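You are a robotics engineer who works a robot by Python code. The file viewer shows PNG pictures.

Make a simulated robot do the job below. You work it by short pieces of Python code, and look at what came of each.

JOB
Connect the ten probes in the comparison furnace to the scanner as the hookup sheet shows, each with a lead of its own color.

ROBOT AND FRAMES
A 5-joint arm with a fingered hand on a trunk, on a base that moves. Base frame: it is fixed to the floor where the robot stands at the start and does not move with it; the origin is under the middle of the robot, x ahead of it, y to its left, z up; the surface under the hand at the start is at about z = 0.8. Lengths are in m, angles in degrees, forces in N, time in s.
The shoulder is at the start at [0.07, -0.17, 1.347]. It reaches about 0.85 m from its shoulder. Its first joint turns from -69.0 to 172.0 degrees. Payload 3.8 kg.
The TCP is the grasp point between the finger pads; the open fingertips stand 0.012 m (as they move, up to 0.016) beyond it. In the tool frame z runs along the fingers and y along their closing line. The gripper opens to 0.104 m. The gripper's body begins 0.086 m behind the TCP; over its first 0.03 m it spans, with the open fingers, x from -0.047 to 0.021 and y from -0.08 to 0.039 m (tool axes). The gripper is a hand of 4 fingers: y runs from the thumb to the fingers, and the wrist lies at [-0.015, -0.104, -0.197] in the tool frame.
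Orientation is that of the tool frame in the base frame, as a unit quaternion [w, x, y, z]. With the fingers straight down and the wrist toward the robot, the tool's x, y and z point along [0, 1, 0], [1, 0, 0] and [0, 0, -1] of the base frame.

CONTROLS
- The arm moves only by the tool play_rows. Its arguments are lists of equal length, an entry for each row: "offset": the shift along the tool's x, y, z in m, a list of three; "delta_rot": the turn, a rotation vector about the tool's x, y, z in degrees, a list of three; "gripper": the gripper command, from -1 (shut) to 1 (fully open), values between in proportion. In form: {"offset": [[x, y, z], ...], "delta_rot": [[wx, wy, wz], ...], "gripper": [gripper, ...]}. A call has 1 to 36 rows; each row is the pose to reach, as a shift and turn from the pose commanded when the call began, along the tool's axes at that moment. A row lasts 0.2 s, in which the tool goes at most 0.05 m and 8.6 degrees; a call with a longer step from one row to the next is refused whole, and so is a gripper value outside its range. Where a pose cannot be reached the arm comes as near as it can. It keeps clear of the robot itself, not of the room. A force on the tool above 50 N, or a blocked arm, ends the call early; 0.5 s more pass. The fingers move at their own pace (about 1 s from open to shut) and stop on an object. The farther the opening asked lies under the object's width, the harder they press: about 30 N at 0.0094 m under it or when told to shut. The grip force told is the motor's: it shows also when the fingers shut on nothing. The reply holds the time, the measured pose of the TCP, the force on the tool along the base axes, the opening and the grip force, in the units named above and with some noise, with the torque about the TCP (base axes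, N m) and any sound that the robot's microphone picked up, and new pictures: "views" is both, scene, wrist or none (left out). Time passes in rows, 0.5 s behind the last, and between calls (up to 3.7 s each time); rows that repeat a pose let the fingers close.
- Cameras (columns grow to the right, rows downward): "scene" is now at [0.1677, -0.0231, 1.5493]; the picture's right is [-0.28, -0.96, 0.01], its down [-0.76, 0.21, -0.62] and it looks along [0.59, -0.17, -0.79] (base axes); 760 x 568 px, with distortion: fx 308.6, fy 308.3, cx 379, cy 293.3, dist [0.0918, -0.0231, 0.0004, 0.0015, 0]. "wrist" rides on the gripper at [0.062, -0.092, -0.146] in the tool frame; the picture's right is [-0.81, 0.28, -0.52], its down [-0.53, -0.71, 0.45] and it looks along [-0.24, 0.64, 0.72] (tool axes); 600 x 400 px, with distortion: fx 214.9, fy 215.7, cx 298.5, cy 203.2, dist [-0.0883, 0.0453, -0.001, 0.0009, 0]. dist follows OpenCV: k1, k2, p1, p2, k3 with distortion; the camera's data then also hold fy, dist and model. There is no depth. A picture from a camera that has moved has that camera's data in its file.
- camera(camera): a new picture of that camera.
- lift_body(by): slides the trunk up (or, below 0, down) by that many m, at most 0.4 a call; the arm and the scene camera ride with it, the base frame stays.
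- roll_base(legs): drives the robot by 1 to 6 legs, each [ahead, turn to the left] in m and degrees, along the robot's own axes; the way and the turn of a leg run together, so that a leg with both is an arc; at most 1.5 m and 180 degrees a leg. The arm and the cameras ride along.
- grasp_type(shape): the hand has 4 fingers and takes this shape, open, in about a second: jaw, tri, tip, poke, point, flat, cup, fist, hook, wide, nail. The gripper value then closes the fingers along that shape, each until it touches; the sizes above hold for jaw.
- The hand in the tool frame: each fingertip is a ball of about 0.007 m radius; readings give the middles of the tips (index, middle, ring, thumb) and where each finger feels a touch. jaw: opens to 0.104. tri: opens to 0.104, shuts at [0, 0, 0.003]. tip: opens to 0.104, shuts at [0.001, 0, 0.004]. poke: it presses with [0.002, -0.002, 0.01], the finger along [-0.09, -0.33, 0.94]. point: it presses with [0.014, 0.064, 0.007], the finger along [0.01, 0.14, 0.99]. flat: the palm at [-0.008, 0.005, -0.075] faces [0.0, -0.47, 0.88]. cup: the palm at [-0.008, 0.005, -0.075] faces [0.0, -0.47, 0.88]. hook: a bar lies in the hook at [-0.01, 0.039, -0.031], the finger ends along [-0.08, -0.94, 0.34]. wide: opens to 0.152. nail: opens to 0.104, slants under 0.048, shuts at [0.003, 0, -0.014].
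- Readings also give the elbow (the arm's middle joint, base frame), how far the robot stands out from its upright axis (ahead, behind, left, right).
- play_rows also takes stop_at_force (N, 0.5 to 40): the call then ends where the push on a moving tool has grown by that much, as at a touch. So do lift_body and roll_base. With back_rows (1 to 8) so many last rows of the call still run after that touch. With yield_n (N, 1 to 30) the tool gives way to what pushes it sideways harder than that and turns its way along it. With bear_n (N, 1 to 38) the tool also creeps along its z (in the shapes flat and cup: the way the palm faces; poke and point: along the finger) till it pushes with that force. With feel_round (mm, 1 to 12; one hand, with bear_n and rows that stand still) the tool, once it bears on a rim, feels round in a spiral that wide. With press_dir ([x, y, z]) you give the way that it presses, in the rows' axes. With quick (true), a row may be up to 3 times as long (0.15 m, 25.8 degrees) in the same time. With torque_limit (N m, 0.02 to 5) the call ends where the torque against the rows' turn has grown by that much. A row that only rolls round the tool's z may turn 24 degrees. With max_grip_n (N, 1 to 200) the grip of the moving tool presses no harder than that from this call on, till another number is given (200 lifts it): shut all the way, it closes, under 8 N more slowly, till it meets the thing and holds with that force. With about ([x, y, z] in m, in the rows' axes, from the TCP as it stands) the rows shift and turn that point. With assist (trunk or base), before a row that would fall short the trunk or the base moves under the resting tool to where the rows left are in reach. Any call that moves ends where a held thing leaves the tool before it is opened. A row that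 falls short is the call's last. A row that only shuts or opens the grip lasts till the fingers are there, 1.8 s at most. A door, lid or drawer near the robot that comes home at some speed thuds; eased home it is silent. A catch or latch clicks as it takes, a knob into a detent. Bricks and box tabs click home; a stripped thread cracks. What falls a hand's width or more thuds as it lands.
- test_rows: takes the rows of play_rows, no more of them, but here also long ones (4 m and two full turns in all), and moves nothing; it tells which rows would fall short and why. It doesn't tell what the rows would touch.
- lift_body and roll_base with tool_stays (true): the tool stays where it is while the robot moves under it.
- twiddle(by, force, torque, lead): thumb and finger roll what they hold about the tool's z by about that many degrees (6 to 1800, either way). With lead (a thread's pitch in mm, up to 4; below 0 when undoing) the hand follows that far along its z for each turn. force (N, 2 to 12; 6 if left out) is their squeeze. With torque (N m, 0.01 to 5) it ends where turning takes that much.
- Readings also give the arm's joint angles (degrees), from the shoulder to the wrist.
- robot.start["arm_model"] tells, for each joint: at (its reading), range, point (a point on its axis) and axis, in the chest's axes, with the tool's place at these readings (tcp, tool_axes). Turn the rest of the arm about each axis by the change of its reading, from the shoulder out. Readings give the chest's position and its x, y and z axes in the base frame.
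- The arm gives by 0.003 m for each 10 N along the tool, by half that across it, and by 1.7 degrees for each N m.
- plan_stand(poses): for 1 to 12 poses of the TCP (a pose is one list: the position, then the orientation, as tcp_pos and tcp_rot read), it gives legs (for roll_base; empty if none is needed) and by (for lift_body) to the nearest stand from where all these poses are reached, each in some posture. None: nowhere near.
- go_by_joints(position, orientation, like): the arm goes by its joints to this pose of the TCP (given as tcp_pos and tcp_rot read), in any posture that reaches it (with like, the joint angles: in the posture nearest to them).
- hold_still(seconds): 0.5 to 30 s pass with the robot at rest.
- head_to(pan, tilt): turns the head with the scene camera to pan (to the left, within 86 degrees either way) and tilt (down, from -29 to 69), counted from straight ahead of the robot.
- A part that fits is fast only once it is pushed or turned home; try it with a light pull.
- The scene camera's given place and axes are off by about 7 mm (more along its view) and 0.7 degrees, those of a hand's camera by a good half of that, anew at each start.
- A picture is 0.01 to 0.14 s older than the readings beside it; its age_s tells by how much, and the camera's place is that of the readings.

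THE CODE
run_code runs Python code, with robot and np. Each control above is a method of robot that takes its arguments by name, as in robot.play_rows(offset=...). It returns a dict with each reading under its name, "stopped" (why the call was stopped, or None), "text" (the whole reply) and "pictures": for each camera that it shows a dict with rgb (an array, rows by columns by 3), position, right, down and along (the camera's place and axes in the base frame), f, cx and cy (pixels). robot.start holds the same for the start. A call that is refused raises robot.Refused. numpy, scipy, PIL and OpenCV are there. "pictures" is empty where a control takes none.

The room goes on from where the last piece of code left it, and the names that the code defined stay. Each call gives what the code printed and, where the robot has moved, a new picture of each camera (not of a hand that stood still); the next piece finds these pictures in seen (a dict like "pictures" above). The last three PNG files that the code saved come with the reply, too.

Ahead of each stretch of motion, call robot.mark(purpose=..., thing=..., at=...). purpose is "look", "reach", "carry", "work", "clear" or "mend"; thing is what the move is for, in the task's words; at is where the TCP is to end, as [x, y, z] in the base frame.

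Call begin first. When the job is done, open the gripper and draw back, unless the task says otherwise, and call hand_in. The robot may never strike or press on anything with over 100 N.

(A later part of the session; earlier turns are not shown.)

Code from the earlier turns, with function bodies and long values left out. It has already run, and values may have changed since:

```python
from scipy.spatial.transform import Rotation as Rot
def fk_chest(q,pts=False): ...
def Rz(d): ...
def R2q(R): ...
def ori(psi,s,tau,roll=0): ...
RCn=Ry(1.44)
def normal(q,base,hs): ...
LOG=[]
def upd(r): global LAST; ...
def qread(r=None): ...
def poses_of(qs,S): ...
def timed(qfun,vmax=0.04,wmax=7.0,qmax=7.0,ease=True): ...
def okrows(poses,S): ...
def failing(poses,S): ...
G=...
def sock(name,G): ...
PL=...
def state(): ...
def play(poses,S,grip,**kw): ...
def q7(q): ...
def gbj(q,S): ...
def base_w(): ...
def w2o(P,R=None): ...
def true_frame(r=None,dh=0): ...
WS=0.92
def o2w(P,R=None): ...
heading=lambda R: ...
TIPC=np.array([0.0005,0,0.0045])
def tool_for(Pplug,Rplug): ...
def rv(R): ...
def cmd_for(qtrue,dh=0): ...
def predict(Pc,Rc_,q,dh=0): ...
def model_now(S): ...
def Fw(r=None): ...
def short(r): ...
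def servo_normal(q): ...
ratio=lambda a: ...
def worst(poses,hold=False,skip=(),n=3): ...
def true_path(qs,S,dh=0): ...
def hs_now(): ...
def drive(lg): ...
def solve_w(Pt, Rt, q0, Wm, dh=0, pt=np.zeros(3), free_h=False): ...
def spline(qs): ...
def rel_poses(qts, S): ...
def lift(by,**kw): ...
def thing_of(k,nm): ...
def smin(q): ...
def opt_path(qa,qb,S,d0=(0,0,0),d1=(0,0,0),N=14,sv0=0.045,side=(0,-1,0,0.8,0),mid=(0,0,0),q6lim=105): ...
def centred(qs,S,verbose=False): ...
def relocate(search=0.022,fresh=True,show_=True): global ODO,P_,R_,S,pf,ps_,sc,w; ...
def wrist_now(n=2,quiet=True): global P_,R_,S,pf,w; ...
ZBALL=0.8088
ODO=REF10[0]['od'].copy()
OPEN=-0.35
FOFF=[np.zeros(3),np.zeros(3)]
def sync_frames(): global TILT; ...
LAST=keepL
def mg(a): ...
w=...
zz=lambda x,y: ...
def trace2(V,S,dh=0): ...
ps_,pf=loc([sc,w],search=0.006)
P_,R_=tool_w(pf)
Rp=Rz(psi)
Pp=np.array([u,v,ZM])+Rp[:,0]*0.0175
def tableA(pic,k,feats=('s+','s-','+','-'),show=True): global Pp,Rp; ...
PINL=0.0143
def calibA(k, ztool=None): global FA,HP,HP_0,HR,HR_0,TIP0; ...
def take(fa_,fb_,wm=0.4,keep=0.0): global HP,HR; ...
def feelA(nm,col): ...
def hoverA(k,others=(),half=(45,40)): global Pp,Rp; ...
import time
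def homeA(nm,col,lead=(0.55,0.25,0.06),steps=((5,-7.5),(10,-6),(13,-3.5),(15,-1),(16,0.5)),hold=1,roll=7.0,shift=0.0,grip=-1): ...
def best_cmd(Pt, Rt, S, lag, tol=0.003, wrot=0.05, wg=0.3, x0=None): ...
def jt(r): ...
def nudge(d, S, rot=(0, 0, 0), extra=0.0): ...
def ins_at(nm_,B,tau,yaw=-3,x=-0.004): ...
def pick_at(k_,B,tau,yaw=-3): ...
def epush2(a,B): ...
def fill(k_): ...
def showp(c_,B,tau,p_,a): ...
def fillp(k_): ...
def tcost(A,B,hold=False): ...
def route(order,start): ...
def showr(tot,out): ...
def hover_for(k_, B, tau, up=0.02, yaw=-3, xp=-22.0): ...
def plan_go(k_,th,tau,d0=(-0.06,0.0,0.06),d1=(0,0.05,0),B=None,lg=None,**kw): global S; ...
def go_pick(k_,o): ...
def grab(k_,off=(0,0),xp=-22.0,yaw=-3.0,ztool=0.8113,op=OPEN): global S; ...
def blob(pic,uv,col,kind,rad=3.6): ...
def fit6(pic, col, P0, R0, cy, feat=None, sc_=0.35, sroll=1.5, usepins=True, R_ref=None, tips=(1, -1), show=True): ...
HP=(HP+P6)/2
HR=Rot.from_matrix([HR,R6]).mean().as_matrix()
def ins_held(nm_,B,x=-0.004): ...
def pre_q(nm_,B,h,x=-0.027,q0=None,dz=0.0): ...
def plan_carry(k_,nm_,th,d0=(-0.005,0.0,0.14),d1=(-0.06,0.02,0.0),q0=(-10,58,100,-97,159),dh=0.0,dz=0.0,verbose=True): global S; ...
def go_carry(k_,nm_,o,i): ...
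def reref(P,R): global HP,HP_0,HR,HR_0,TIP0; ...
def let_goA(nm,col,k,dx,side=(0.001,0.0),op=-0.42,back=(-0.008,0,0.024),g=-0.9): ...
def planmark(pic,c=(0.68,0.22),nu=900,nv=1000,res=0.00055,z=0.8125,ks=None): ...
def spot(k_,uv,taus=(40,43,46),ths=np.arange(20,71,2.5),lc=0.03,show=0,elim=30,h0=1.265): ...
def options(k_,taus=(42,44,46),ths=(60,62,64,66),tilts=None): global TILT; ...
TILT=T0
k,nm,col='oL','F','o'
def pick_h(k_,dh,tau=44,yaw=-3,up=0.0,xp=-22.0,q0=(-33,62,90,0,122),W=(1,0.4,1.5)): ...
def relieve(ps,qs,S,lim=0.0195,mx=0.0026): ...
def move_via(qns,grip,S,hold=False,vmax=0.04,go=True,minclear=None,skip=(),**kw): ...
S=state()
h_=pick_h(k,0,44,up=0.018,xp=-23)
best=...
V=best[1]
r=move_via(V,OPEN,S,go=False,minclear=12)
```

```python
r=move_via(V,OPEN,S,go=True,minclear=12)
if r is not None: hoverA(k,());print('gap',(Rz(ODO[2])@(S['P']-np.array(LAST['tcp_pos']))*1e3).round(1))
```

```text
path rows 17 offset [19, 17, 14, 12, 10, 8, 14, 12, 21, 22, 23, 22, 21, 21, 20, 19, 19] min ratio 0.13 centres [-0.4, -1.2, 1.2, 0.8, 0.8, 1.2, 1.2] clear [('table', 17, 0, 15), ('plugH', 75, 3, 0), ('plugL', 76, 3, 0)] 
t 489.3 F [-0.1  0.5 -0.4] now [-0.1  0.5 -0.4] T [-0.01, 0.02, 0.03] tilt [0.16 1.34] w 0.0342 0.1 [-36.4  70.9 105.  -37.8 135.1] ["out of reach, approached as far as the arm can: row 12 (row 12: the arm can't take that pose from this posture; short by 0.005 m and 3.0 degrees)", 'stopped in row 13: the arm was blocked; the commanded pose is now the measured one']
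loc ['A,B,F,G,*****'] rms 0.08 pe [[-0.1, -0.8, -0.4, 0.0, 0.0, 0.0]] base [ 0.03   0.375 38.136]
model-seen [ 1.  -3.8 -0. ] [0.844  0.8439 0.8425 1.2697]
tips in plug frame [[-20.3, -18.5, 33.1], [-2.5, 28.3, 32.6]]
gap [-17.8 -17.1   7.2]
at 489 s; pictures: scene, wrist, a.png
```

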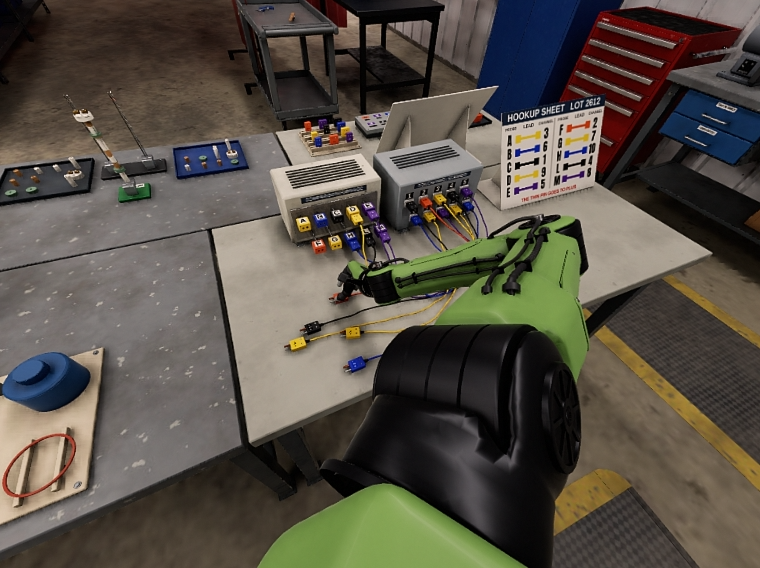

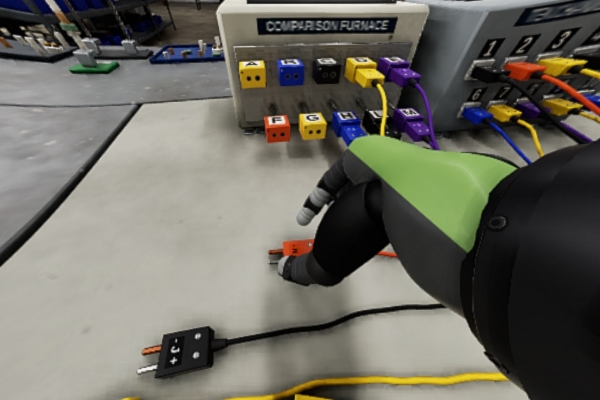

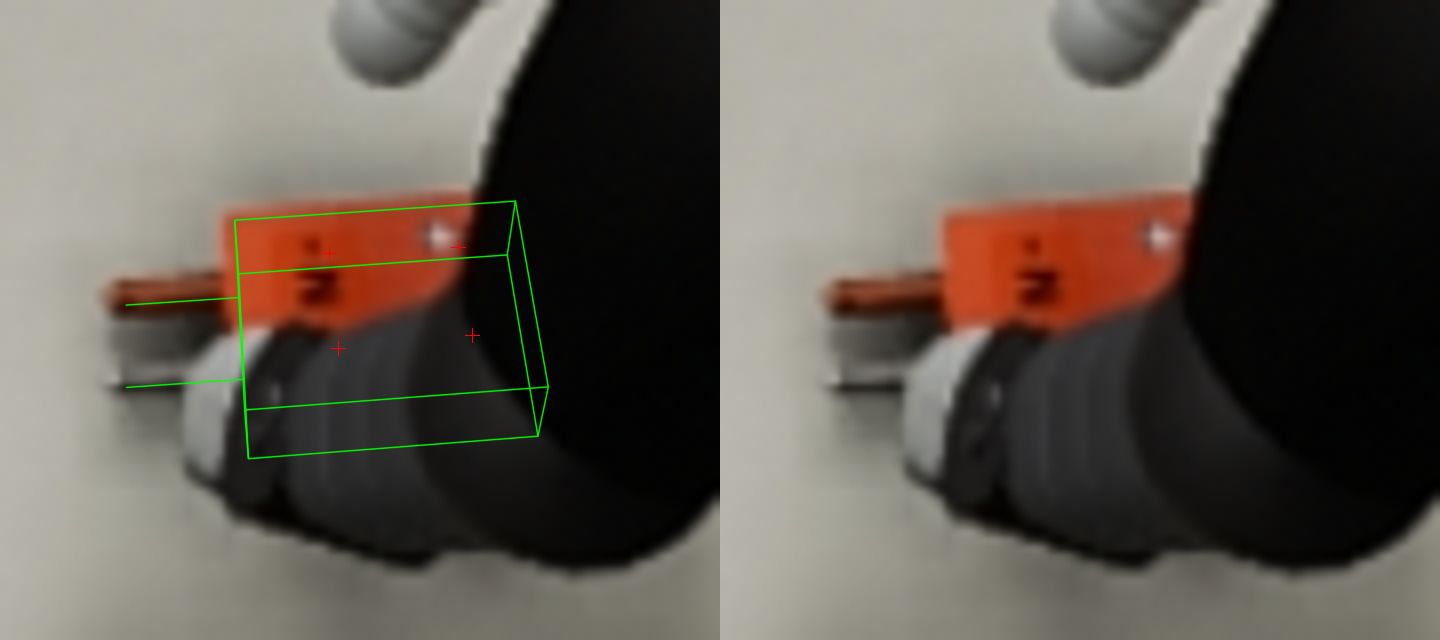

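```python
import linecache
hits=[n for n in linecache.cache if n.startswith('code') and 'go_by_joints' in ''.join(linecache.cache[n][2])];print(hits)
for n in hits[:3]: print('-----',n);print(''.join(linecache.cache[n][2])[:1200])
for i in range(5,19): l=LOG[i];print(i,l['clock'],l.get('stopped'),qread(l),l['tcp_pos'])
S=state();print('res',S['res'].round(4),'qn',S['q'].round(1),'model e',cmd_for(model_now(S)[2])[1])
```

```text
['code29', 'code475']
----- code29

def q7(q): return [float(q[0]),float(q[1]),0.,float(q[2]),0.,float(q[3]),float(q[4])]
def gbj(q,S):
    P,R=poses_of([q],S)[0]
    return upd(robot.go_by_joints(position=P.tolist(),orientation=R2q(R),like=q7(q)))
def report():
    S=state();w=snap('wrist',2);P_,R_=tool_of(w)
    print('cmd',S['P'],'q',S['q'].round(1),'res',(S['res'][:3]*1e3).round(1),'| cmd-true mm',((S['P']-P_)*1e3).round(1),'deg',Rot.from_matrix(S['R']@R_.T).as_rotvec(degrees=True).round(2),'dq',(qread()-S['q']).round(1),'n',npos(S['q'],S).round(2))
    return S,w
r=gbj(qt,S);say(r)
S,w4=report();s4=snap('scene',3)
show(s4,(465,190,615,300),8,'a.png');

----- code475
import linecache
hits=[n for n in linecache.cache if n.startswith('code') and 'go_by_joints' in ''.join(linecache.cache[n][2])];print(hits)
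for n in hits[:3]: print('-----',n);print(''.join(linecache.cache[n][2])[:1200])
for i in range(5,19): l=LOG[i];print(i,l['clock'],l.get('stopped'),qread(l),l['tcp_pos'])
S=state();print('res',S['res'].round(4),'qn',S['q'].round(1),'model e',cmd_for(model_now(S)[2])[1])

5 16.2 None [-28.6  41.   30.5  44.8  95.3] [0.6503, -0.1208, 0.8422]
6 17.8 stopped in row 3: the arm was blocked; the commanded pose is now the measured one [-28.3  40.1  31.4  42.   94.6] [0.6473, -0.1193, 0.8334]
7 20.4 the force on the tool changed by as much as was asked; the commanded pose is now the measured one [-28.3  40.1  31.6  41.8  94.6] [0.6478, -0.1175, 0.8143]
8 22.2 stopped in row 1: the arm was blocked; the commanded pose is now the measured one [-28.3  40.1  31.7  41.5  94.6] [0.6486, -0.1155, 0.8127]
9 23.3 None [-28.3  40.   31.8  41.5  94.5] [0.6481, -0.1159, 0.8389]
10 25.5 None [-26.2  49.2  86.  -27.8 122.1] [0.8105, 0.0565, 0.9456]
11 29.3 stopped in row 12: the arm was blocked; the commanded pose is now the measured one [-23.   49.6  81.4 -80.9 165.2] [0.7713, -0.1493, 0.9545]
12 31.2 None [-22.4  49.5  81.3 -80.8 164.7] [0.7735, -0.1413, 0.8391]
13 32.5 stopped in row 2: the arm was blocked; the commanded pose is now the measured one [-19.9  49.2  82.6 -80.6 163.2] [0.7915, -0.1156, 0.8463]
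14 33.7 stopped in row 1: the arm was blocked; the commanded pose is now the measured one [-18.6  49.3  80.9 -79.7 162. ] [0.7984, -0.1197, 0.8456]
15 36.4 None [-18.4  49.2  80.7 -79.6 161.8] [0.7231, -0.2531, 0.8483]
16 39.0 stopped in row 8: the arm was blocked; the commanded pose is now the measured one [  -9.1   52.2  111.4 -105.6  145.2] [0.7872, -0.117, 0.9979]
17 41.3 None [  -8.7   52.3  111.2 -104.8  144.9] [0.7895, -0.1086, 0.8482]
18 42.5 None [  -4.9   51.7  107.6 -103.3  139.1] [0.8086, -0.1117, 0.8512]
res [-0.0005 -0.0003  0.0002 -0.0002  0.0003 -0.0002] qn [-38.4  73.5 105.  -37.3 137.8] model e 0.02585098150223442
at 489 s; pictures: scene, wrist
```

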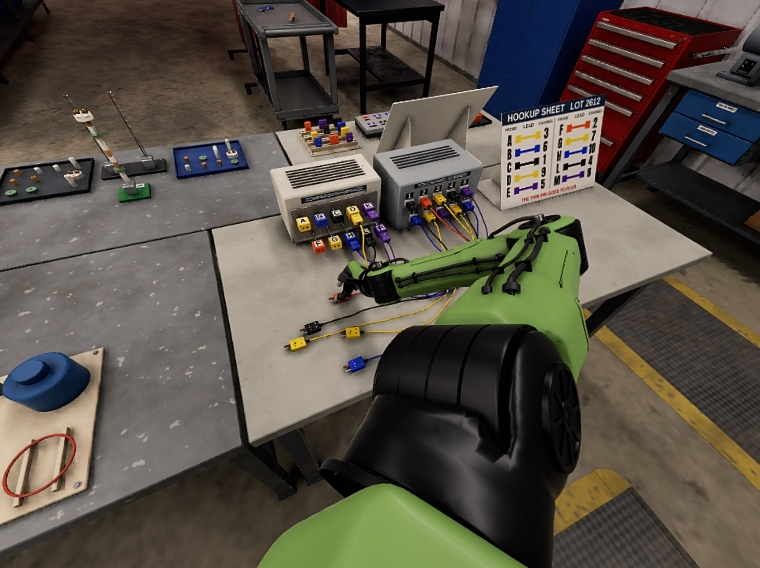

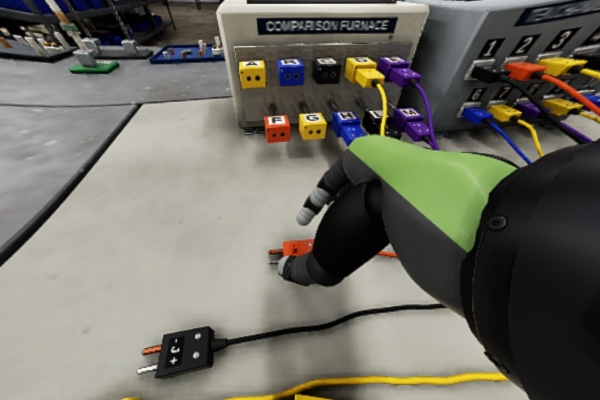

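```python
u,v,psi=PL[k];c_=np.array([u,v,0])+Rz(psi)@np.array([0.002,-0.001,0]);PL[k]=(c_[0],c_[1],psi)
def pick_h(k_,dh,tau=44,yaw=-3,up=0.0,xp=-22.0,q0=(-33,62,90,0,122),W=(1,0.4,1.5),bias=np.zeros(3)):
    u,v,psi=PL[k_];F=Rz(psi);c=np.array([u,v,ZBALL+up])+F@np.array([0.0175+xp*1e-3,0,0])+bias
    q,_,e,res=solve_w(c,ori(psi+yaw,'A',tau),np.array(q0,float),np.diag(W)@F.T,dh,TIPC);qn,ep,er=cmd_for(q,dh);return dict(q=q,qn=qn,ep=ep,err=F.T@e,r=ratio(dict(n=normal(qn,(0,0,0),1.3)[0])))
h_=pick_h(k,0,44,up=0.017,xp=-22,bias=np.array([0.001,-0.003,0.001]));print(h_['qn'].round(1),h_['err'].round(1),h_['ep'])
qs=[S['q']+(h_['qn']-S['q'])*t for t in np.linspace(0,1,9)];tp,es=true_path(qs,S)
for (P,R),e_ in zip(tp,es): print((P+R@TIPC).round(3),'e %.0f'%(e_*1e3),worst([(P,R)],n=1))
if worst(tp)[0][1]>=13 and h_['ep']<0.024:
    r=gbj(h_['qn'],S);short(r);hoverA(k,());print('gap',(Rz(ODO[2])@(S['P']-np.array(LAST['tcp_pos']))*1e3).round(1))
```

```text
[-36.9  71.8  88.   -0.8 131.1] [1.8 2.2 0.5] 0.02258820656609428
[0.685 0.258 0.839] e 26 [('table', 31, 3, 0)]
[0.687 0.258 0.835] e 26 [('table', 27, 0, 0)]
[0.689 0.258 0.832] e 25 [('table', 23, 0, 0)]
[0.69  0.257 0.829] e 25 [('table', 21, 0, 0)]
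[0.691 0.256 0.827] e 25 [('table', 19, 0, 0)]
[0.691 0.255 0.826] e 24 [('table', 17, 0, 0)]
[0.691 0.253 0.826] e 24 [('table', 17, 0, 0)]
[0.69  0.251 0.826] e 23 [('table', 17, 0, 0)]
[0.689 0.248 0.827] e 23 [('table', 17, 0, 0)]
t 490.7 F [-0.1 -0.2 -0.3] now [-0.1 -0.2 -0.3] T [0.01, -0.02, 0.0] tilt [0.16 1.35] w 0.0342 0.1 [-35.5  69.3  86.6   0.3 128.6] []
loc ['A,B,F,G,'] rms 0.08 pe [[0.8, 0.2, 0.4, -0.0, -0.0, 0.0]] base [ 0.031  0.375 38.133]
model-seen [ 0.6 -5.  -0.4] [0.8307 0.8309 0.8301 1.2697]
tips in plug frame [[-22.4, -25.1, 19.9], [-20.1, 24.8, 21.8]]
gap [-14.7 -10.4  12.7]
at 491 s; pictures: scene, wrist, a.png
```

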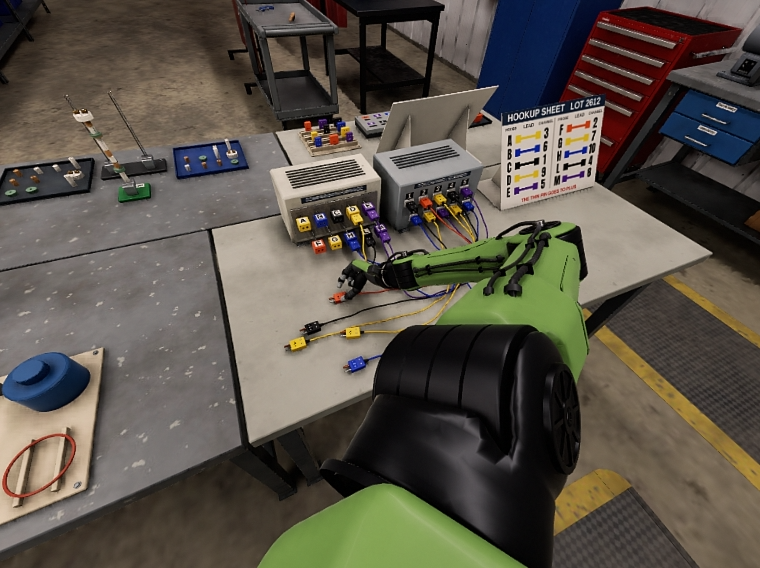

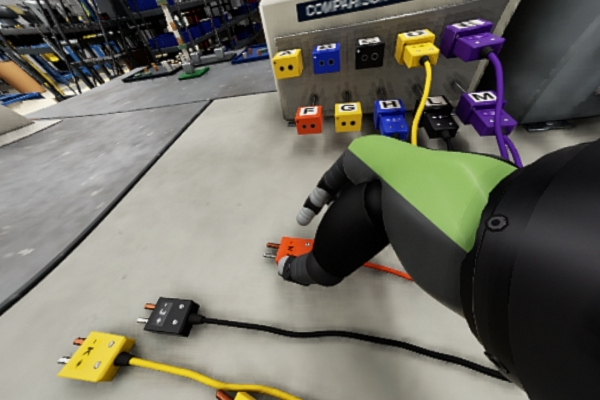

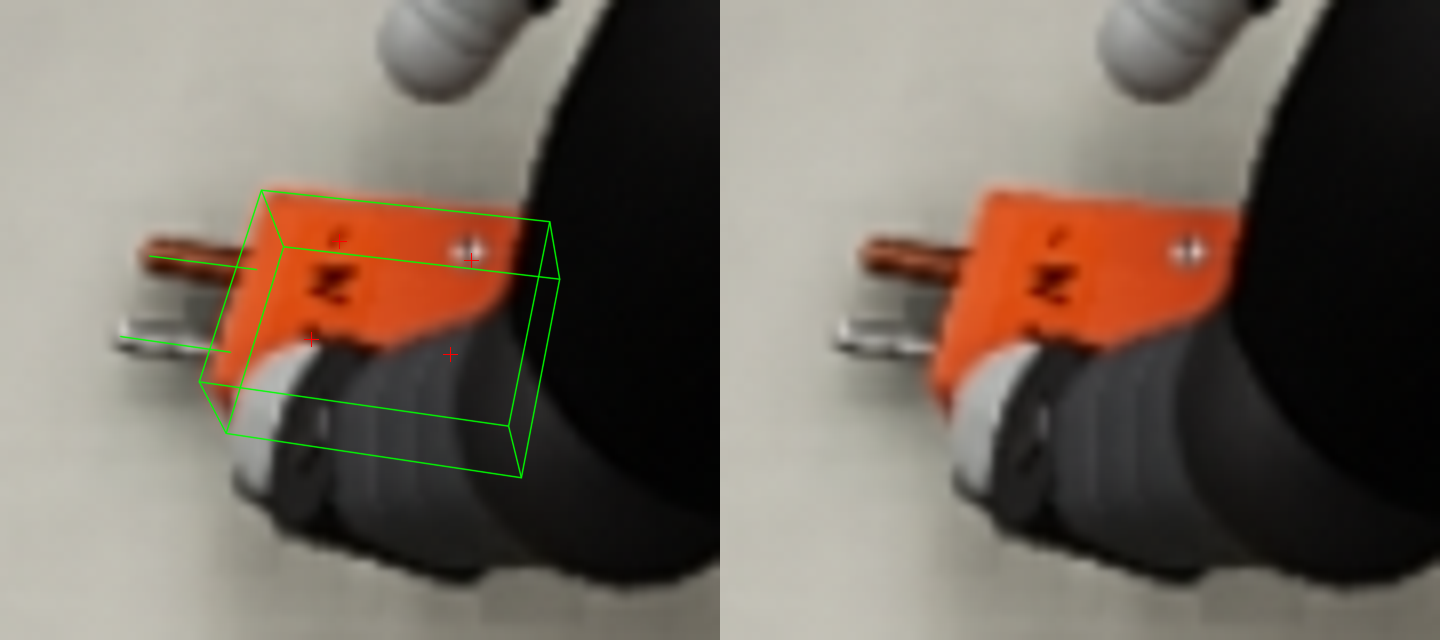

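```python
def grab(k_,tau=44,off=(0,0),dpsi=0.0,xp=-22.0,yaw=-3.0,ztool=0.8118,op=OPEN,go=True):
    global S
    S=state();c=Rp.T@(P_+R_@TIPC-Pp)*1e3;d=Rp@np.array([xp+off[0]-c[0],off[1]-c[1],0])*1e-3;dz=ztool-P_[2]
    Pm,Rm,qm=model_now(S);Rt=Rm@R_.T@ori(heading(Rp)+dpsi+yaw,'A',tau);print('shift',(Rp.T@d*1e3).round(1),'dz %.1f'%(dz*1e3),'turn',(Rp.T@np.degrees(rv(Rt@Rm.T))).round(1))
    ps=[]
    for t in (0.55,1):
        q,_,e,_r=solve_w(Pm+Rm@TIPC+d+[0,0,dz*t],Rt,qm,np.diag([1,0.4,1.5])@Rp.T,0,TIPC);ps.append(rel_poses([q],S)[0])
    ep=cmd_for(q)[1];print('turn left',(Rp.T@e).round(1),'e %.0f'%(ep*1e3));ps+=[ps[-1]]*2;f=okrows(ps,S)
    if f or not go or ep>0.0238 or abs((Rp.T@e)[0])>4.5: print('NOT RUN',f);return None
    r=play(ps,S,[op,op,op,-1]);short(r);print(r.get('touch'));wrist_now(3,True);return r
r=grab(k,off=(0.5,-0.5),dpsi=1.5)
if r is not None:
    u,v,psi=PL[k];c_=np.array([u,v,0])+Rz(psi)@np.array([-0.001,-0.001,0]);PL[k]=(c_[0],c_[1],psi+1);tableA(pf,k)
```

```text
shift [-1.9  0.3  0. ] dz -18.3 turn [-1.9 -2.3  1.1]
turn left [-1.6 -1.1 -0.6] e 22
t 492.9 F [-0.1  0.2  0.1] now [-0.1 -0.3  0.2] T [0.01, 0.03, 0.0] tilt [0.15 1.35] w 0.0195 30.5 [-30.5  61.4  80.9   6.3 120.6] []
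[[0.0008, 0.0128, 0.0026], None, None, [-0.0002, -0.0119, 0.002]]
oL [ 0.6907  0.2543 86.9157] moved [ 1.7 -0.5  0.9] res {'s+': [0.1, -0.8], 's-': [-0.0, 0.3], '+': [-0.7, 0.3], '-': [0.2, -0.2]}
tip centre in plug frame [-19.3   2.5   3.2] hand turn [-1.4 -0.1 -4.1] [0.8135 0.8139 0.812  1.2702]
at 493 s; pictures: scene, wrist, a.png
```

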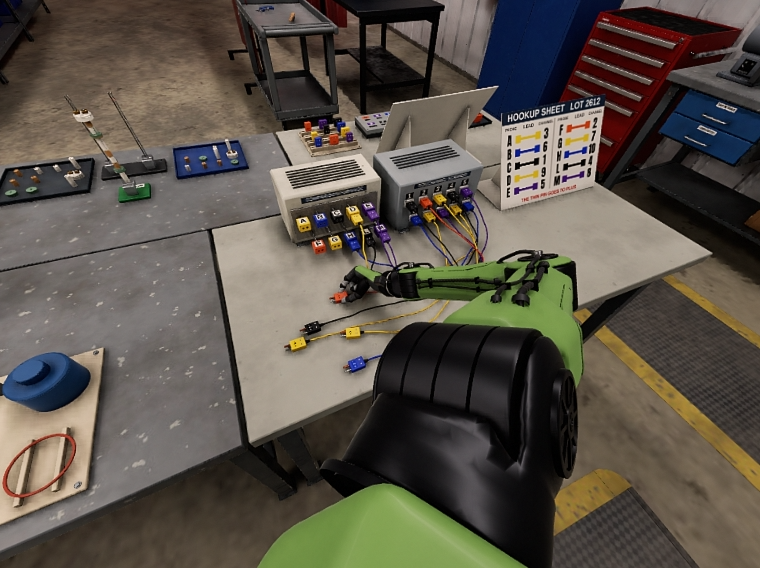

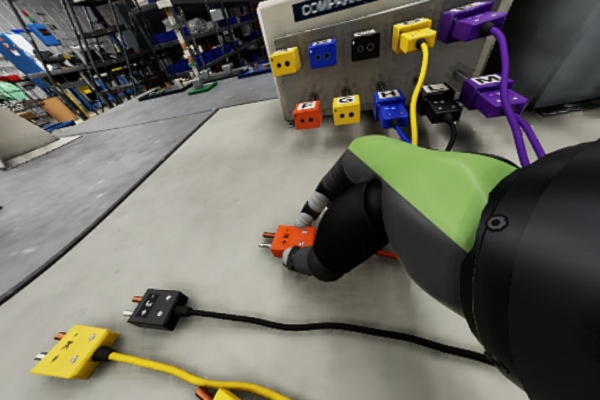

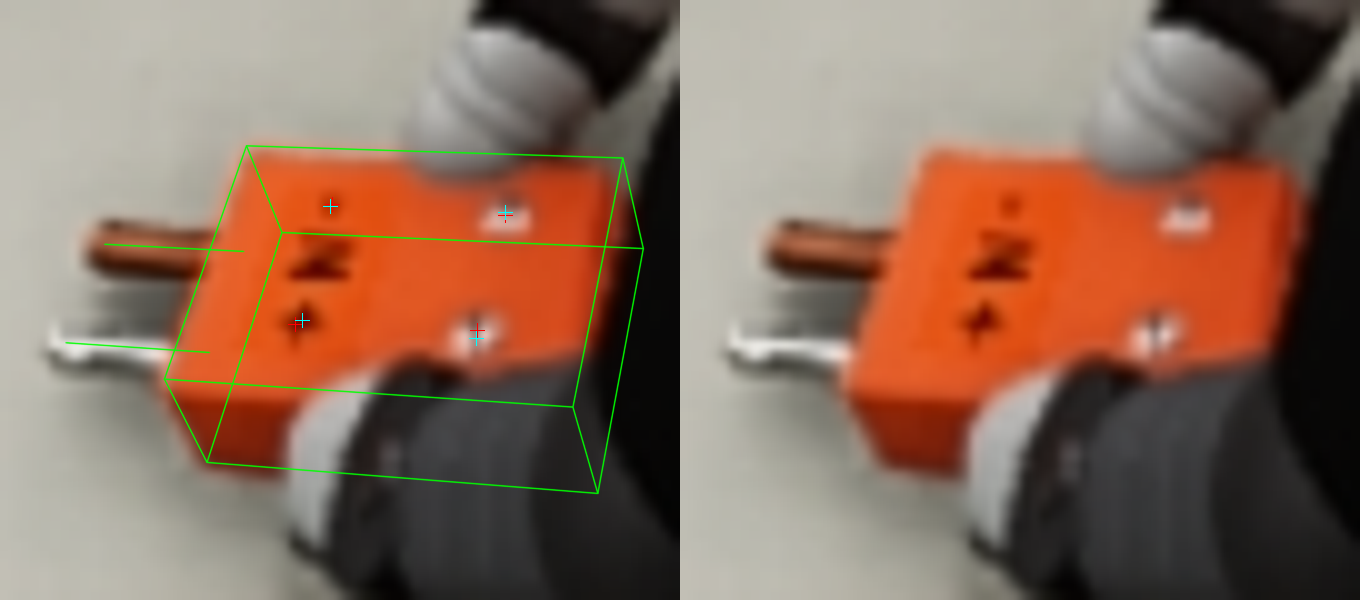

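```python
calibA(k)
T=LAST['touch'];cy=(np.array(T[0])+T[3])/2;P6,R6=fit6(w,col,HP,HR,cy,show=False);print('z of face, rear',[(P_+R_@(P6+R6[:,0]*x_))[2].round(4) for x_ in (0,-0.035)])
reref(0.4*HP+0.6*P6,Rot.from_matrix([HR,R6]).mean().as_matrix())
b=base_w();T0=TILT.copy();F0=FOFF[1].copy()
for T_,fo in (((0.7,1.0),(0,1,1.2)),((1.35,0.58),(-0.3,0.5,1.9)),((2.0,0.15),(-0.3,0,2.6))):
    TILT=np.array(T_);FOFF[1]=np.array(fo)*1e-3
    print(T_,' | '.join('%d: h %.3f e %.0f/%.0f m %.0f'%(th,a['h'],a['ep']*1e3,epush2(a,(b[0],b[1],th)),mg(a)) for th in (50,51,52,53,54,55,56) for a in ins_held(nm,(b[0],b[1],th))))
TILT=T0;FOFF[1]=F0;print(hs_now())
```

```text
shift from marks [1.  0.8 0.7] pin res [-0.4  0.3  0.7  2.6  0.  -0.1 -0.4 -0.1]
{'s+': [-26.8, 6.3, 6.3], 's-': [-26.9, -6.8, 6.3], '+': [-11.5, 5.4, 6.3], '-': [-11.0, -6.9, 6.3]}
tips in plug [[-21.9, -15.5, 2.9], [-21.2, 18.5, 4.3]] tau 45.0 pin tip [22.7 -1.  31.3]
fit6 [-0.4  1.4  1.7 -1.4  1.7 -1. ] sd [0.2 0.4 0.6 1.6 1.  0.6] touch centre [-21.6   0.4   3. ] tau 46.8 pin tip [22.7 -1.5 30.4] cost 11.4 [-0.6  0.   0.5  2.6  0.1 -0.1 -0.3 -0.4]
z of face, rear [np.float64(0.8074), np.float64(0.8084)]
(0.7, 1.0) 52: h 1.199 e 14/14 m 15 | 53: h 1.217 e 14/15 m 13 | 54: h 1.232 e 14/15 m 11 | 55: h 1.246 e 14/16 m 9 | 56: h 1.260 e 14/16 m 8
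(1.35, 0.58) 53: h 1.200 e 6/12 m 14 | 54: h 1.218 e 7/12 m 12 | 55: h 1.234 e 7/13 m 10 | 56: h 1.249 e 7/13 m 8
(2.0, 0.15) 53: h 1.180 e 3/16 m 12 | 54: h 1.201 e 4/16 m 13 | 55: h 1.219 e 5/17 m 11 | 56: h 1.236 e 6/18 m 9
1.2656
at 493 s; pictures: a.png
```

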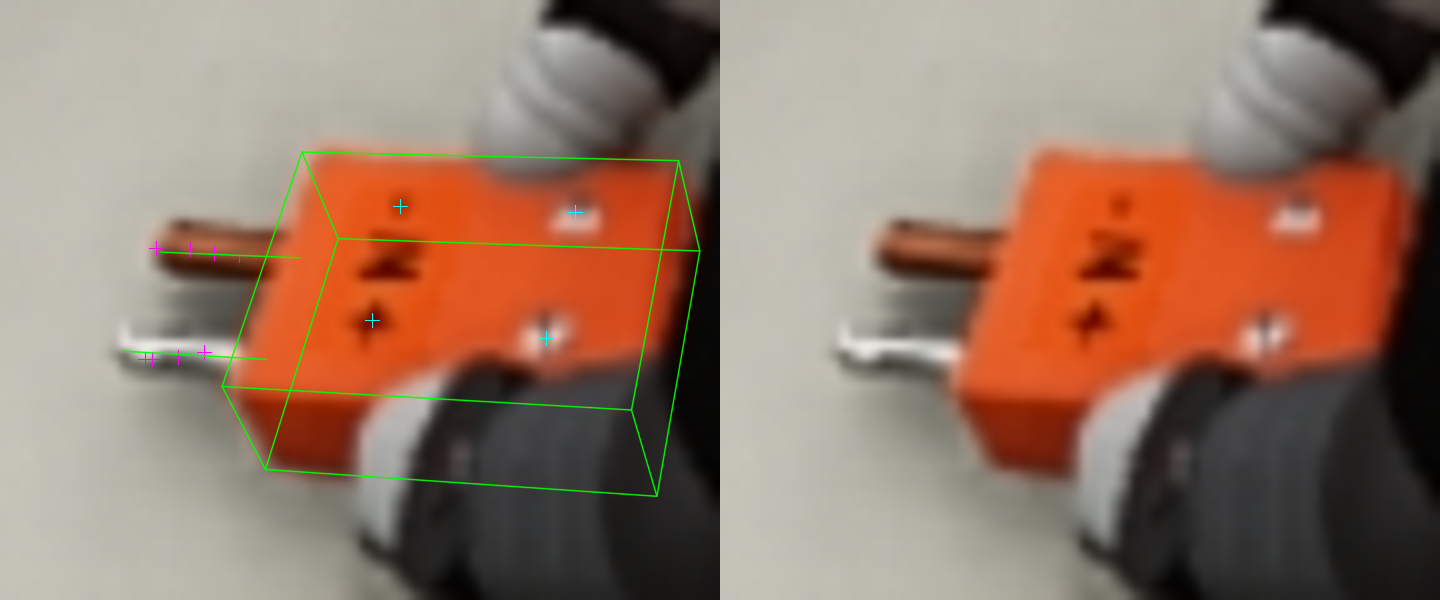

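```python
o=plan_carry(k,nm,54.0,dh=-0.048,d0=(0,0,0.12),d1=(-0.06,0.02,0.0),q0=(-2,58,92,-100,158))
qs=o['qs']
for i in (8,9,10,11):
    ln=[S['q']+(qs[i]-S['q'])*t for t in np.linspace(0,1,11)];tp,es=true_path(ln,S);print(i,'straight: plug z',[round(float((P+R@(HP+HR[:,0]*PINL))[2]),3) for P,R in tp[:6]],'tip z',[round(float((P+R@TIPC)[2]),3) for P,R in tp[:6]],'sv %.3f'%min(smin(q) for q in ln),(es*1e3).round())
```

```text
pre q [ -8.  58.  87. -96. 165.] e 19 [-2.8 -1.9 -1.1] min sv 0.054
0 [-33.  65.  85.   1. 124.] now [0.694 0.268 0.811] psi 87 [('table', 4, 15, 0)] | swing [('table', 4, 15, 0)] | after [0.698 0.454 0.811] [('table', 4, 15, 0)] e 23
1 [-35.  70.  90.  -7. 127.] now [0.7   0.271 0.819] psi 85 [('table', 11, 15, 0)] | swing [('table', 11, 15, 0)] | after [0.703 0.458 0.819] [('table', 11, 15, 0)] e 24
2 [-36.  73.  94. -15. 129.] now [0.706 0.271 0.825] psi 82 [('table', 16, 15, 0)] | swing [('table', 16, 15, 0)] | after [0.709 0.46  0.825] [('table', 16, 15, 0)] e 24
3 [-37.  74.  97. -22. 132.] now [0.712 0.269 0.83 ] psi 78 [('table', 22, 15, 0)] | swing [('table', 22, 15, 0)] | after [0.715 0.46  0.83 ] [('table', 22, 15, 0)] e 25
4 [-37.  75. 100. -30. 134.] now [0.717 0.264 0.836] psi 72 [('table', 27, 15, 0)] | swing [('table', 27, 15, 0)] | after [0.721 0.456 0.836] [('table', 27, 15, 0)] e 26
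5 [-37.  75. 102. -38. 137.] now [0.722 0.256 0.842] psi 66 [('table', 33, 15, 0)] | swing [('table', 33, 15, 0)] | after [0.728 0.45  0.842] [('table', 33, 15, 0)] e 26
6 [-36.  74. 104. -46. 139.] now [0.726 0.243 0.851] psi 59 [('table', 41, 15, 0)] | swing [('table', 41, 15, 0)] | after [0.736 0.439 0.851] [('table', 41, 15, 0)] e 26
7 [-35.  73. 105. -53. 142.] now [0.723 0.234 0.851] psi 52 [('table', 42, 15, 0)] | swing [('table', 42, 15, 0)] | after [0.735 0.428 0.851] [('table', 42, 15, 0)] e 27
8 [-34.  71. 106. -61. 144.] now [0.712 0.207 0.859] psi 47 [('table', 49, 15, 0)] | swing [('table', 49, 15, 0)] | after [0.733 0.399 0.859] [('table', 49, 15, 0)] e 14
9 [-32.  70. 107. -68. 146.] now [0.718 0.189 0.871] psi 40 [('table', 61, 15, 0)] | swing [('table', 61, 15, 0)] | after [0.743 0.384 0.871] [('table', 61, 15, 0)] e 17
10 [-31.  69. 107. -75. 148.] now [0.722 0.16  0.878] psi 32 [('plugH', 69, 16, 0)] | swing [('plugH', 64, 16, 1)] | after [0.754 0.358 0.878] [('table', 69, 15, 0)] e 10
11 [-29.  68. 106. -81. 150.] now [0.717 0.136 0.878] psi 23 [('table', 69, 15, 0)] | swing [('plugH', 60, 16, 2)] | after [0.757 0.333 0.878] [('table', 69, 15, 0)] e 10
12 [-26.  67. 105. -86. 152.] now [0.72  0.117 0.884] psi 15 [('plugL', 73, 16, 0)] | swing [('plugH', 56, 16, 2)] | after [0.764 0.315 0.884] [('table', 76, 15, 0)] e 12
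13 [-23.  65. 103. -90. 154.] now [0.723 0.098 0.888] psi 8 [('plugL', 72, 16, 0)] | swing [('plugH', 50, 16, 3)] | after [0.772 0.298 0.888] [('probeF', 71, 16, 0)] e 14
14 [-20.  63. 100. -94. 156.] now [0.727 0.081 0.891] psi 1 [('plugL', 70, 15, 0)] | swing [('plugH', 46, 15, 3)] | after [0.781 0.283 0.891] [('probeF', 61, 16, 0)] e 16
15 [-16.  61.  96. -96. 158.] now [0.734 0.066 0.892] psi -5 [('plugM', 64, 15, 0)] | swing [('plugH', 38, 16, 4)] | after [0.792 0.271 0.892] [('probeF', 52, 16, 0)] e 18
16 [-11.  59.  91. -96. 160.] now [0.745 0.054 0.892] psi -11 [('plugM', 55, 15, 0)] | swing [('plugH', 33, 15, 4)] | after [0.806 0.262 0.892] [('probeF', 42, 15, 0)] e 19
17 [ -7.  58.  87. -97. 162.] now [0.754 0.048 0.892] psi -15 [('plugM', 49, 15, 0)] | swing [('plugH', 34, 15, 4)] | after [0.816 0.258 0.892] [('probeF', 36, 15, 0)] e 20
18 [ -6.  57.  86. -97. 162.] now [0.759 0.046 0.893] psi -17 [('plugM', 46, 15, 0)] | swing [('plugD', 29, 16, 4)] | after [0.821 0.257 0.893] [('probeF', 34, 15, 0)] e 21
8 straight: plug z [0.806, 0.805, 0.806, 0.808, 0.811, 0.816] tip z [0.809, 0.809, 0.811, 0.814, 0.818, 0.825] sv 0.055 [22. 23. 24. 25. 25. 25. 25. 25. 23. 20. 14.]
9 straight: plug z [0.806, 0.805, 0.805, 0.807, 0.812, 0.818] tip z [0.809, 0.809, 0.81, 0.814, 0.819, 0.827] sv 0.061 [22. 23. 24. 25. 25. 25. 24. 22. 18. 14. 17.]
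10 straight: plug z [0.806, 0.804, 0.805, 0.808, 0.813, 0.821] tip z [0.809, 0.808, 0.81, 0.814, 0.821, 0.83] sv 0.067 [22. 23. 24. 25. 25. 25. 23. 19. 12. 16. 10.]
11 straight: plug z [0.806, 0.804, 0.805, 0.808, 0.815, 0.825] tip z [0.809, 0.808, 0.81, 0.815, 0.823, 0.834] sv 0.070 [22. 23. 24. 25. 25. 23. 20.  9. 16.  9. 10.]
at 493 s; pictures: scene, wrist
```

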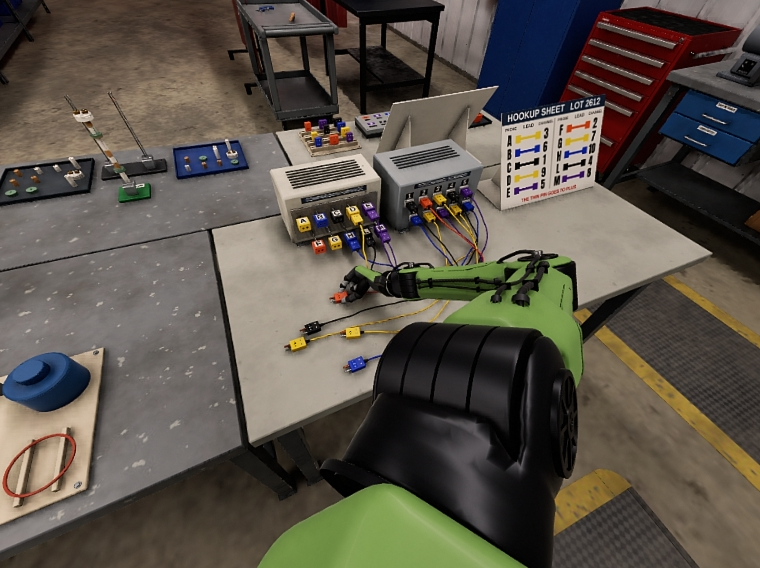

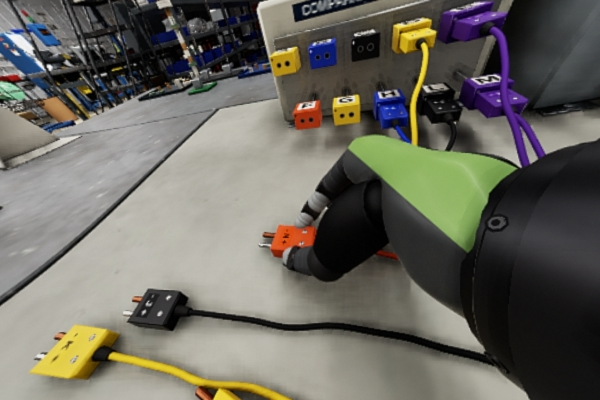

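```python
robot.mark(purpose='carry',thing=thing_of(k,nm),at=w2o(tool_for(*sock(nm,G))[0]).tolist())
r=lift(0.02);short(r)
if not r['stopped'] and r['finger_force']>8:
    S=state();r=gbj(qs[10],S);short(r);print(r.get('touch'))
    if not r['stopped'] and r['finger_force']>8 and np.linalg.norm(Fw(r))<3:
        r=drive(o['lg']);relocate();sync_frames()
        T=LAST['touch'];cy=(np.array(T[0])+T[3])/2;print(T);P6,R6=fit6(w,col,HP,HR,cy)
```

```text
t 493.8 F [ 0.5 -0.7  0.1] now [ 0.5 -0.7  0.1] T [0.02, -0.01, 0.01] tilt [0.18 1.36] w 0.0191 30.2 [-30.6  61.5  80.8   6.4 120.7] []
Traceback (most recent call last):
  File "code480", line 4, in <module>
    S=state();r=gbj(qs[10],S);short(r);print(r.get('touch'))
                ~~~^^^^^^^^^^
  File "code29", line 5, in gbj
    return upd(robot.go_by_joints(position=P.tolist(),orientation=R2q(R),like=q7(q)))
               ~~~~~~~~~~~~~~~~~~^^^^^^^^^^^^^^^^^^^^^^^^^^^^^^^^^^^^^^^^^^^^^^^^^^^
Refused: it found no way there; nothing moved
at 494 s; pictures: scene, wrist
```

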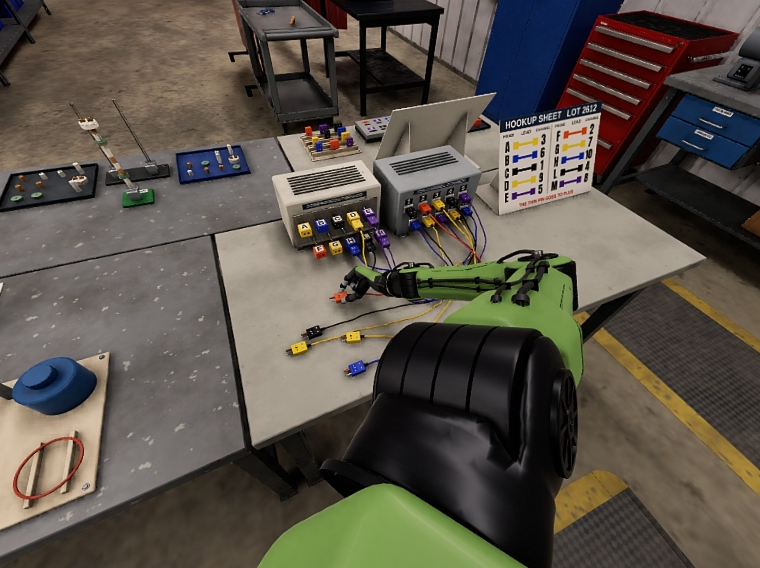

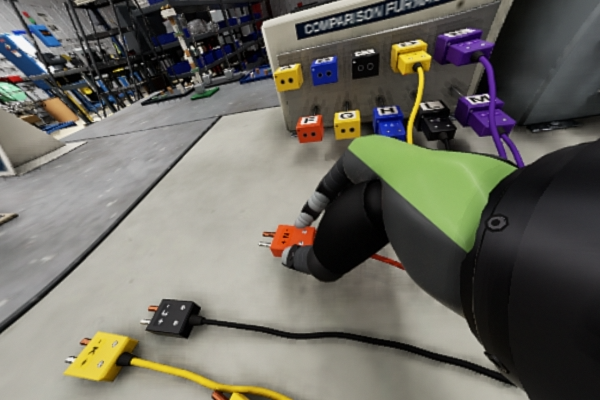

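```python
S=state();r=None
for i in (10,11,9):
    P,R=poses_of([qs[i]],S)[0];nn,_=normal(qs[i],(0,0,0),1.3466);Rb=S['Rch']@RCn.T;n_=np.r_[Rb@nn[:3],Rb@nn[3:]]/np.linalg.norm(nn[:3])
    for d in (0,1.5,-1.5,3,-3):
        if i==10 and d==0: continue
        try:
            r=upd(robot.go_by_joints(position=(P+d*1e-3*n_[:3]).tolist(),orientation=R2q(R),like=q7(qs[i])));break
        except robot.Refused as e: print(i,d,e)
    if r is not None: print('ran',i,d);break
if r is not None: short(r);print(r.get('touch'))
```

```text
10 1.5 it found no way there; nothing moved
10 -1.5 it found no way there; nothing moved
10 3 it found no way there; nothing moved
10 -3 it found no way there; nothing moved
11 0 it found no way there; nothing moved
11 1.5 it found no way there; nothing moved
11 -1.5 it found no way there; nothing moved
11 3 it found no way there; nothing moved
11 -3 it found no way there; nothing moved
9 0 it found no way there; nothing moved
9 1.5 it found no way there; nothing moved
9 -1.5 it found no way there; nothing moved
9 3 it found no way there; nothing moved
9 -3 it found no way there; nothing moved
at 494 s; pictures: scene, wrist
```

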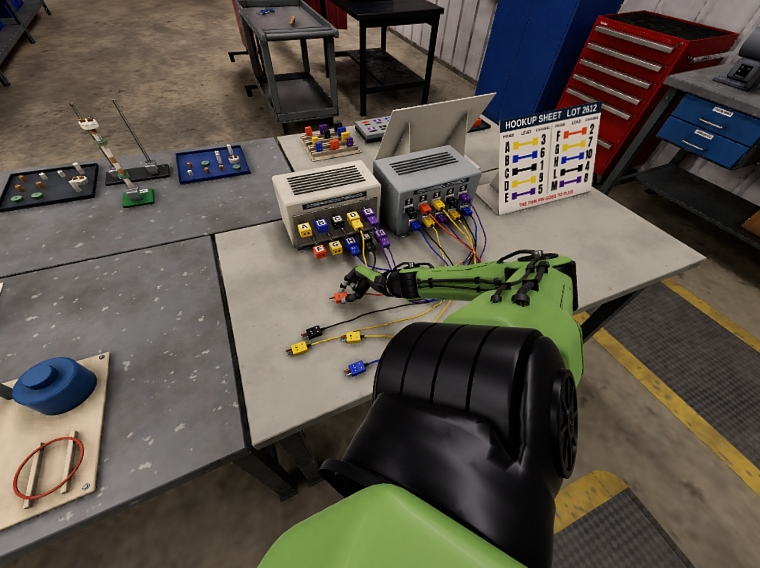

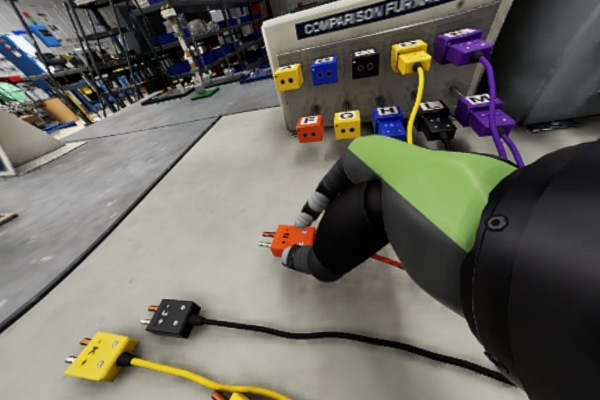

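```python
def e_of(qn):
    P,R=poses_of([qn],S)[0];Pt,Rt,qt=predict(P,R,qn);return np.linalg.norm(P-Pt),o2w(Pt,Rt)
def e_fast(qt):
    qn,ep,er=cmd_for(qt);c,Rch=true_frame();p1,R1=fk_chest(qt);return ep,o2w(c+Rch@p1,Rch@R1),qn
rng=np.random.default_rng(0);t0=time.time()
for q4 in (-10,-25,-40,-55):
    L_=[]
    for _ in range(2500):
        q=np.array([rng.uniform(-55,-15),rng.uniform(45,95),rng.uniform(70,125),q4,rng.uniform(105,160)]);c,Rch=true_frame();p1,R1=fk_chest(q);P,R=o2w(c+Rch@p1,Rch@R1);Rg=R@HR
        if not(0.835<P[2]<0.95 and 0.6<P[0]<0.78 and 0.12<P[1]<0.32 and Rg[2,2]>0.88): continue
        ep,_,qn=e_fast(q);L_.append((ep,q,P,Rg,smin(qn)))
    L_.sort(key=lambda x:x[0]);print('q4',q4,len(L_))
    for ep,q,P,Rg,sv in L_[:4]: print('   e %.0f'%(ep*1e3),q.round(),P.round(3),'psi %.0f up %.2f sv %.3f'%(heading(Rg),Rg[2,2],sv))
print(time.time()-t0)
```

```text
q4 -10 254
   e 18 [-54.  93. 105. -10. 150.] [0.606 0.309 0.859] psi 97 up 0.93 sv 0.189
   e 18 [-54.  95. 104. -10. 146.] [0.62  0.301 0.86 ] psi 100 up 0.93 sv 0.189
   e 18 [-52.  93.  78. -10. 153.] [0.767 0.136 0.881] psi 73 up 0.92 sv 0.165
   e 19 [-54.  92.  95. -10. 144.] [0.662 0.239 0.847] psi 93 up 0.92 sv 0.189
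q4 -25 248
   e 15 [-53.  94.  83. -25. 157.] [0.775 0.123 0.886] psi 62 up 0.90 sv 0.107
   e 17 [-54.  92. 106. -25. 137.] [0.636 0.261 0.846] psi 95 up 0.88 sv 0.150
   e 17 [-53.  93.  95. -25. 149.] [0.713 0.2   0.862] psi 77 up 0.90 sv 0.131
   e 18 [-52.  91. 108. -25. 155.] [0.638 0.286 0.86 ] psi 82 up 0.94 sv 0.152
q4 -40 240
   e 11 [-15.  52.  88. -40. 159.] [0.77  0.242 0.851] psi 29 up 0.91 sv 0.118
   e 12 [-24.  63.  84. -40. 120.] [0.766 0.134 0.845] psi 52 up 0.90 sv 0.093
   e 13 [-15.  53.  91. -40. 134.] [0.763 0.258 0.858] psi 48 up 1.00 sv 0.118
   e 13 [-15.  50.  94. -40. 138.] [0.746 0.289 0.85 ] psi 47 up 0.98 sv 0.126
q4 -55 261
   e 1 [-19.  59.  90. -55. 128.] [0.754 0.157 0.846] psi 39 up 0.95 sv 0.115
   e 1 [-17.  56.  94. -55. 111.] [0.744 0.205 0.845] psi 51 up 0.90 sv 0.121
   e 3 [-18.  56.  96. -55. 121.] [0.739 0.215 0.847] psi 48 up 0.95 sv 0.122
   e 3 [-17.  56.  97. -55. 144.] [0.755 0.234 0.874] psi 37 up 1.00 sv 0.122
10.800710916519165
at 494 s; pictures: none, as the robot has not moved
```

```python
def path_cost(V,S,show=False):
    qs_=timed(spline([S['q']]+list(V)),0.04,7.5,8.0);tp,es=true_path(qs_,S)
    if show:
        for q_,(P,R),e_ in zip(qs_,tp,es): print(q_.round(),(P+R@HP).round(3),'psi %.0f up %.2f e %.0f sv %.3f r %.2f'%(heading(R@HR),(R@HR)[2,2],e_*1e3,smin(q_),ratio(dict(n=normal(q_,(0,0,0),1.3)[0]))),worst([(P,R)],True,n=1))
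    return qs_,tp,es
for V in ([[-24,57,84,-14,126],[-19,56,89,-40,135],[-20,61,97,-68,147]],):
    path_cost([np.array(v_,float) for v_ in V],S,True)
```

```text
[-30.  62.  83.   2. 123.] [0.704 0.267 0.823] psi 84 up 1.00 e 25 sv 0.186 r 0.23 [('table', 16, 15, 0)]
[-27.  59.  83.  -6. 124.] [0.724 0.266 0.82 ] psi 77 up 1.00 e 26 sv 0.177 r 0.29 [('table', 14, 17, 0)]
[-24.  57.  84. -13. 126.] [0.743 0.261 0.822] psi 70 up 1.00 e 26 sv 0.157 r 0.37 [('table', 15, 16, 0)]
[-22.  57.  85. -21. 128.] [0.76  0.252 0.829] psi 63 up 1.00 e 26 sv 0.135 r 0.47 [('table', 23, 16, 0)]
[-20.  56.  87. -29. 131.] [0.772 0.243 0.841] psi 56 up 1.00 e 24 sv 0.117 r 0.58 [('plugH', 21, 1, 0)]
[-19.  56.  88. -37. 134.] [0.774 0.231 0.849] psi 50 up 1.00 e 20 sv 0.105 r 0.68 [('plugH', 20, 1, 0)]
[-19.  56.  90. -45. 137.] [0.768 0.212 0.852] psi 43 up 1.00 e 15 sv 0.100 r 0.72 [('plugH', 28, 0, 0)]
[-19.  57.  92. -52. 140.] [0.76  0.192 0.858] psi 39 up 0.99 e 7 sv 0.101 r 0.69 [('plugH', 34, 16, 0)]
[-19.  59.  94. -60. 143.] [0.761 0.178 0.874] psi 33 up 0.99 e 10 sv 0.106 r 0.60 [('plugH', 32, 16, 0)]
[-20.  60.  96. -66. 146.] [0.758 0.165 0.881] psi 29 up 0.99 e 6 sv 0.112 r 0.53 [('plugH', 38, 16, 0)]
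[-20.  61.  97. -68. 147.] [0.756 0.159 0.883] psi 27 up 0.99 e 5 sv 0.115 r 0.51 [('plugH', 41, 16, 0)]
at 494 s; pictures: none, as the robot has not moved
```

```python
def pcost(x,S,qend):
    V=list(x.reshape(-1,5))+[qend];sp=timed(spline([S['q']]+V),0.04,7.5,8.0);tp,es=true_path(sp[1::2] if len(sp)>8 else sp,S)
    z=np.array([min((P+R@(HP+HR[:,0]*PINL))[2],(P+R@TIPC)[2]) for P,R in tp]);up=np.array([(R@HR)[2,2] for P,R in tp]);u_=np.array([P[0] for P,R in tp]);sv=np.array([smin(q) for q in sp])
    return (np.clip(es*1e3-21,0,None)**2).sum()+len(sp)*0.4+(np.clip(0.826-z,0,None)*1e3).sum()*2+np.clip(0.88-up,0,None).sum()*100+np.clip(u_-0.76,0,None).sum()*500+np.clip(0.06-sv,0,None).sum()*500
qend=np.array([-33,72,108,-76,150.]);t0=time.time()
x=np.array([[-44,81,93,-6,135],[-50,90,104,-30,145],[-43,84,110,-56,150.]]).ravel();c0=pcost(x,S,qend);print(c0);sg=2.0
while time.time()-t0<100:
    x2=x+rng.normal(0,sg,15)*(rng.random(15)<0.4);c2=pcost(x2,S,qend)
    if c2<c0: x,c0=x2,c2
print(c0,x.reshape(-1,5).round());V=list(x.reshape(-1,5))+[qend];_=path_cost(V,S,True)
```

```text
924.089844659756
52.61613536872205 [[-47.  81.  94.  -0. 130.]
 [-52.  94. 101. -29. 148.]
 [-50.  79. 108. -50. 159.]]
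[-34.  66.  85.   5. 123.] [0.683 0.267 0.827] psi 90 up 1.00 e 24 sv 0.188 r 0.18 [('table', 20, 15, 0)]
[-41.  73.  89.   3. 126.] [0.659 0.268 0.828] psi 95 up 0.99 e 23 sv 0.189 r 0.13 [('table', 20, 16, 0)]
[-47.  81.  94.  -0. 130.] [0.637 0.276 0.829] psi 99 up 0.97 e 22 sv 0.190 r 0.09 [('table', 20, 16, 0)]
[-50.  87.  97.  -8. 136.] [0.644 0.276 0.832] psi 97 up 0.95 e 21 sv 0.189 r 0.04 [('table', 22, 16, 0)]
[-51.  91.  99. -16. 141.] [0.66  0.268 0.835] psi 92 up 0.93 e 21 sv 0.174 r 0.00 [('table', 25, 16, 0)]
[-52.  94. 100. -24. 145.] [0.676 0.259 0.84 ] psi 85 up 0.91 e 20 sv 0.143 r 0.04 [('table', 29, 16, 0)]
[-52.  94. 102. -31. 150.] [0.686 0.252 0.845] psi 77 up 0.92 e 20 sv 0.114 r 0.07 [('table', 34, 16, 0)]
[-52.  90. 104. -37. 153.] [0.681 0.244 0.841] psi 70 up 0.93 e 22 sv 0.094 r 0.08 [('table', 31, 16, 0)]
[-51.  86. 106. -41. 156.] [0.674 0.235 0.835] psi 64 up 0.94 e 24 sv 0.078 r 0.12 [('table', 25, 16, 0)]
[-50.  82. 108. -46. 158.] [0.669 0.222 0.831] psi 56 up 0.95 e 26 sv 0.062 r 0.21 [('table', 22, 16, 0)]
[-49.  78. 108. -53. 159.] [0.668 0.205 0.839] psi 50 up 0.95 e 27 sv 0.042 r 0.44 [('table', 30, 16, 0)]
[-45.  76. 108. -60. 158.] [0.672 0.175 0.845] psi 44 up 0.94 e 13 sv 0.040 r 0.64 [('table', 36, 15, 0)]
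[-40.  73. 108. -68. 155.] [0.695 0.174 0.873] psi 38 up 0.94 e 21 sv 0.062 r 0.48 [('table', 63, 15, 0)]
[-35.  72. 108. -74. 152.] [0.718 0.164 0.899] psi 34 up 0.94 e 19 sv 0.081 r 0.40 [('plugH', 81, 16, 0)]
[-33.  72. 108. -76. 150.] [0.725 0.161 0.909] psi 32 up 0.93 e 18 sv 0.089 r 0.38 [('plugH', 80, 16, 0)]
at 494 s; pictures: none, as the robot has not moved
```

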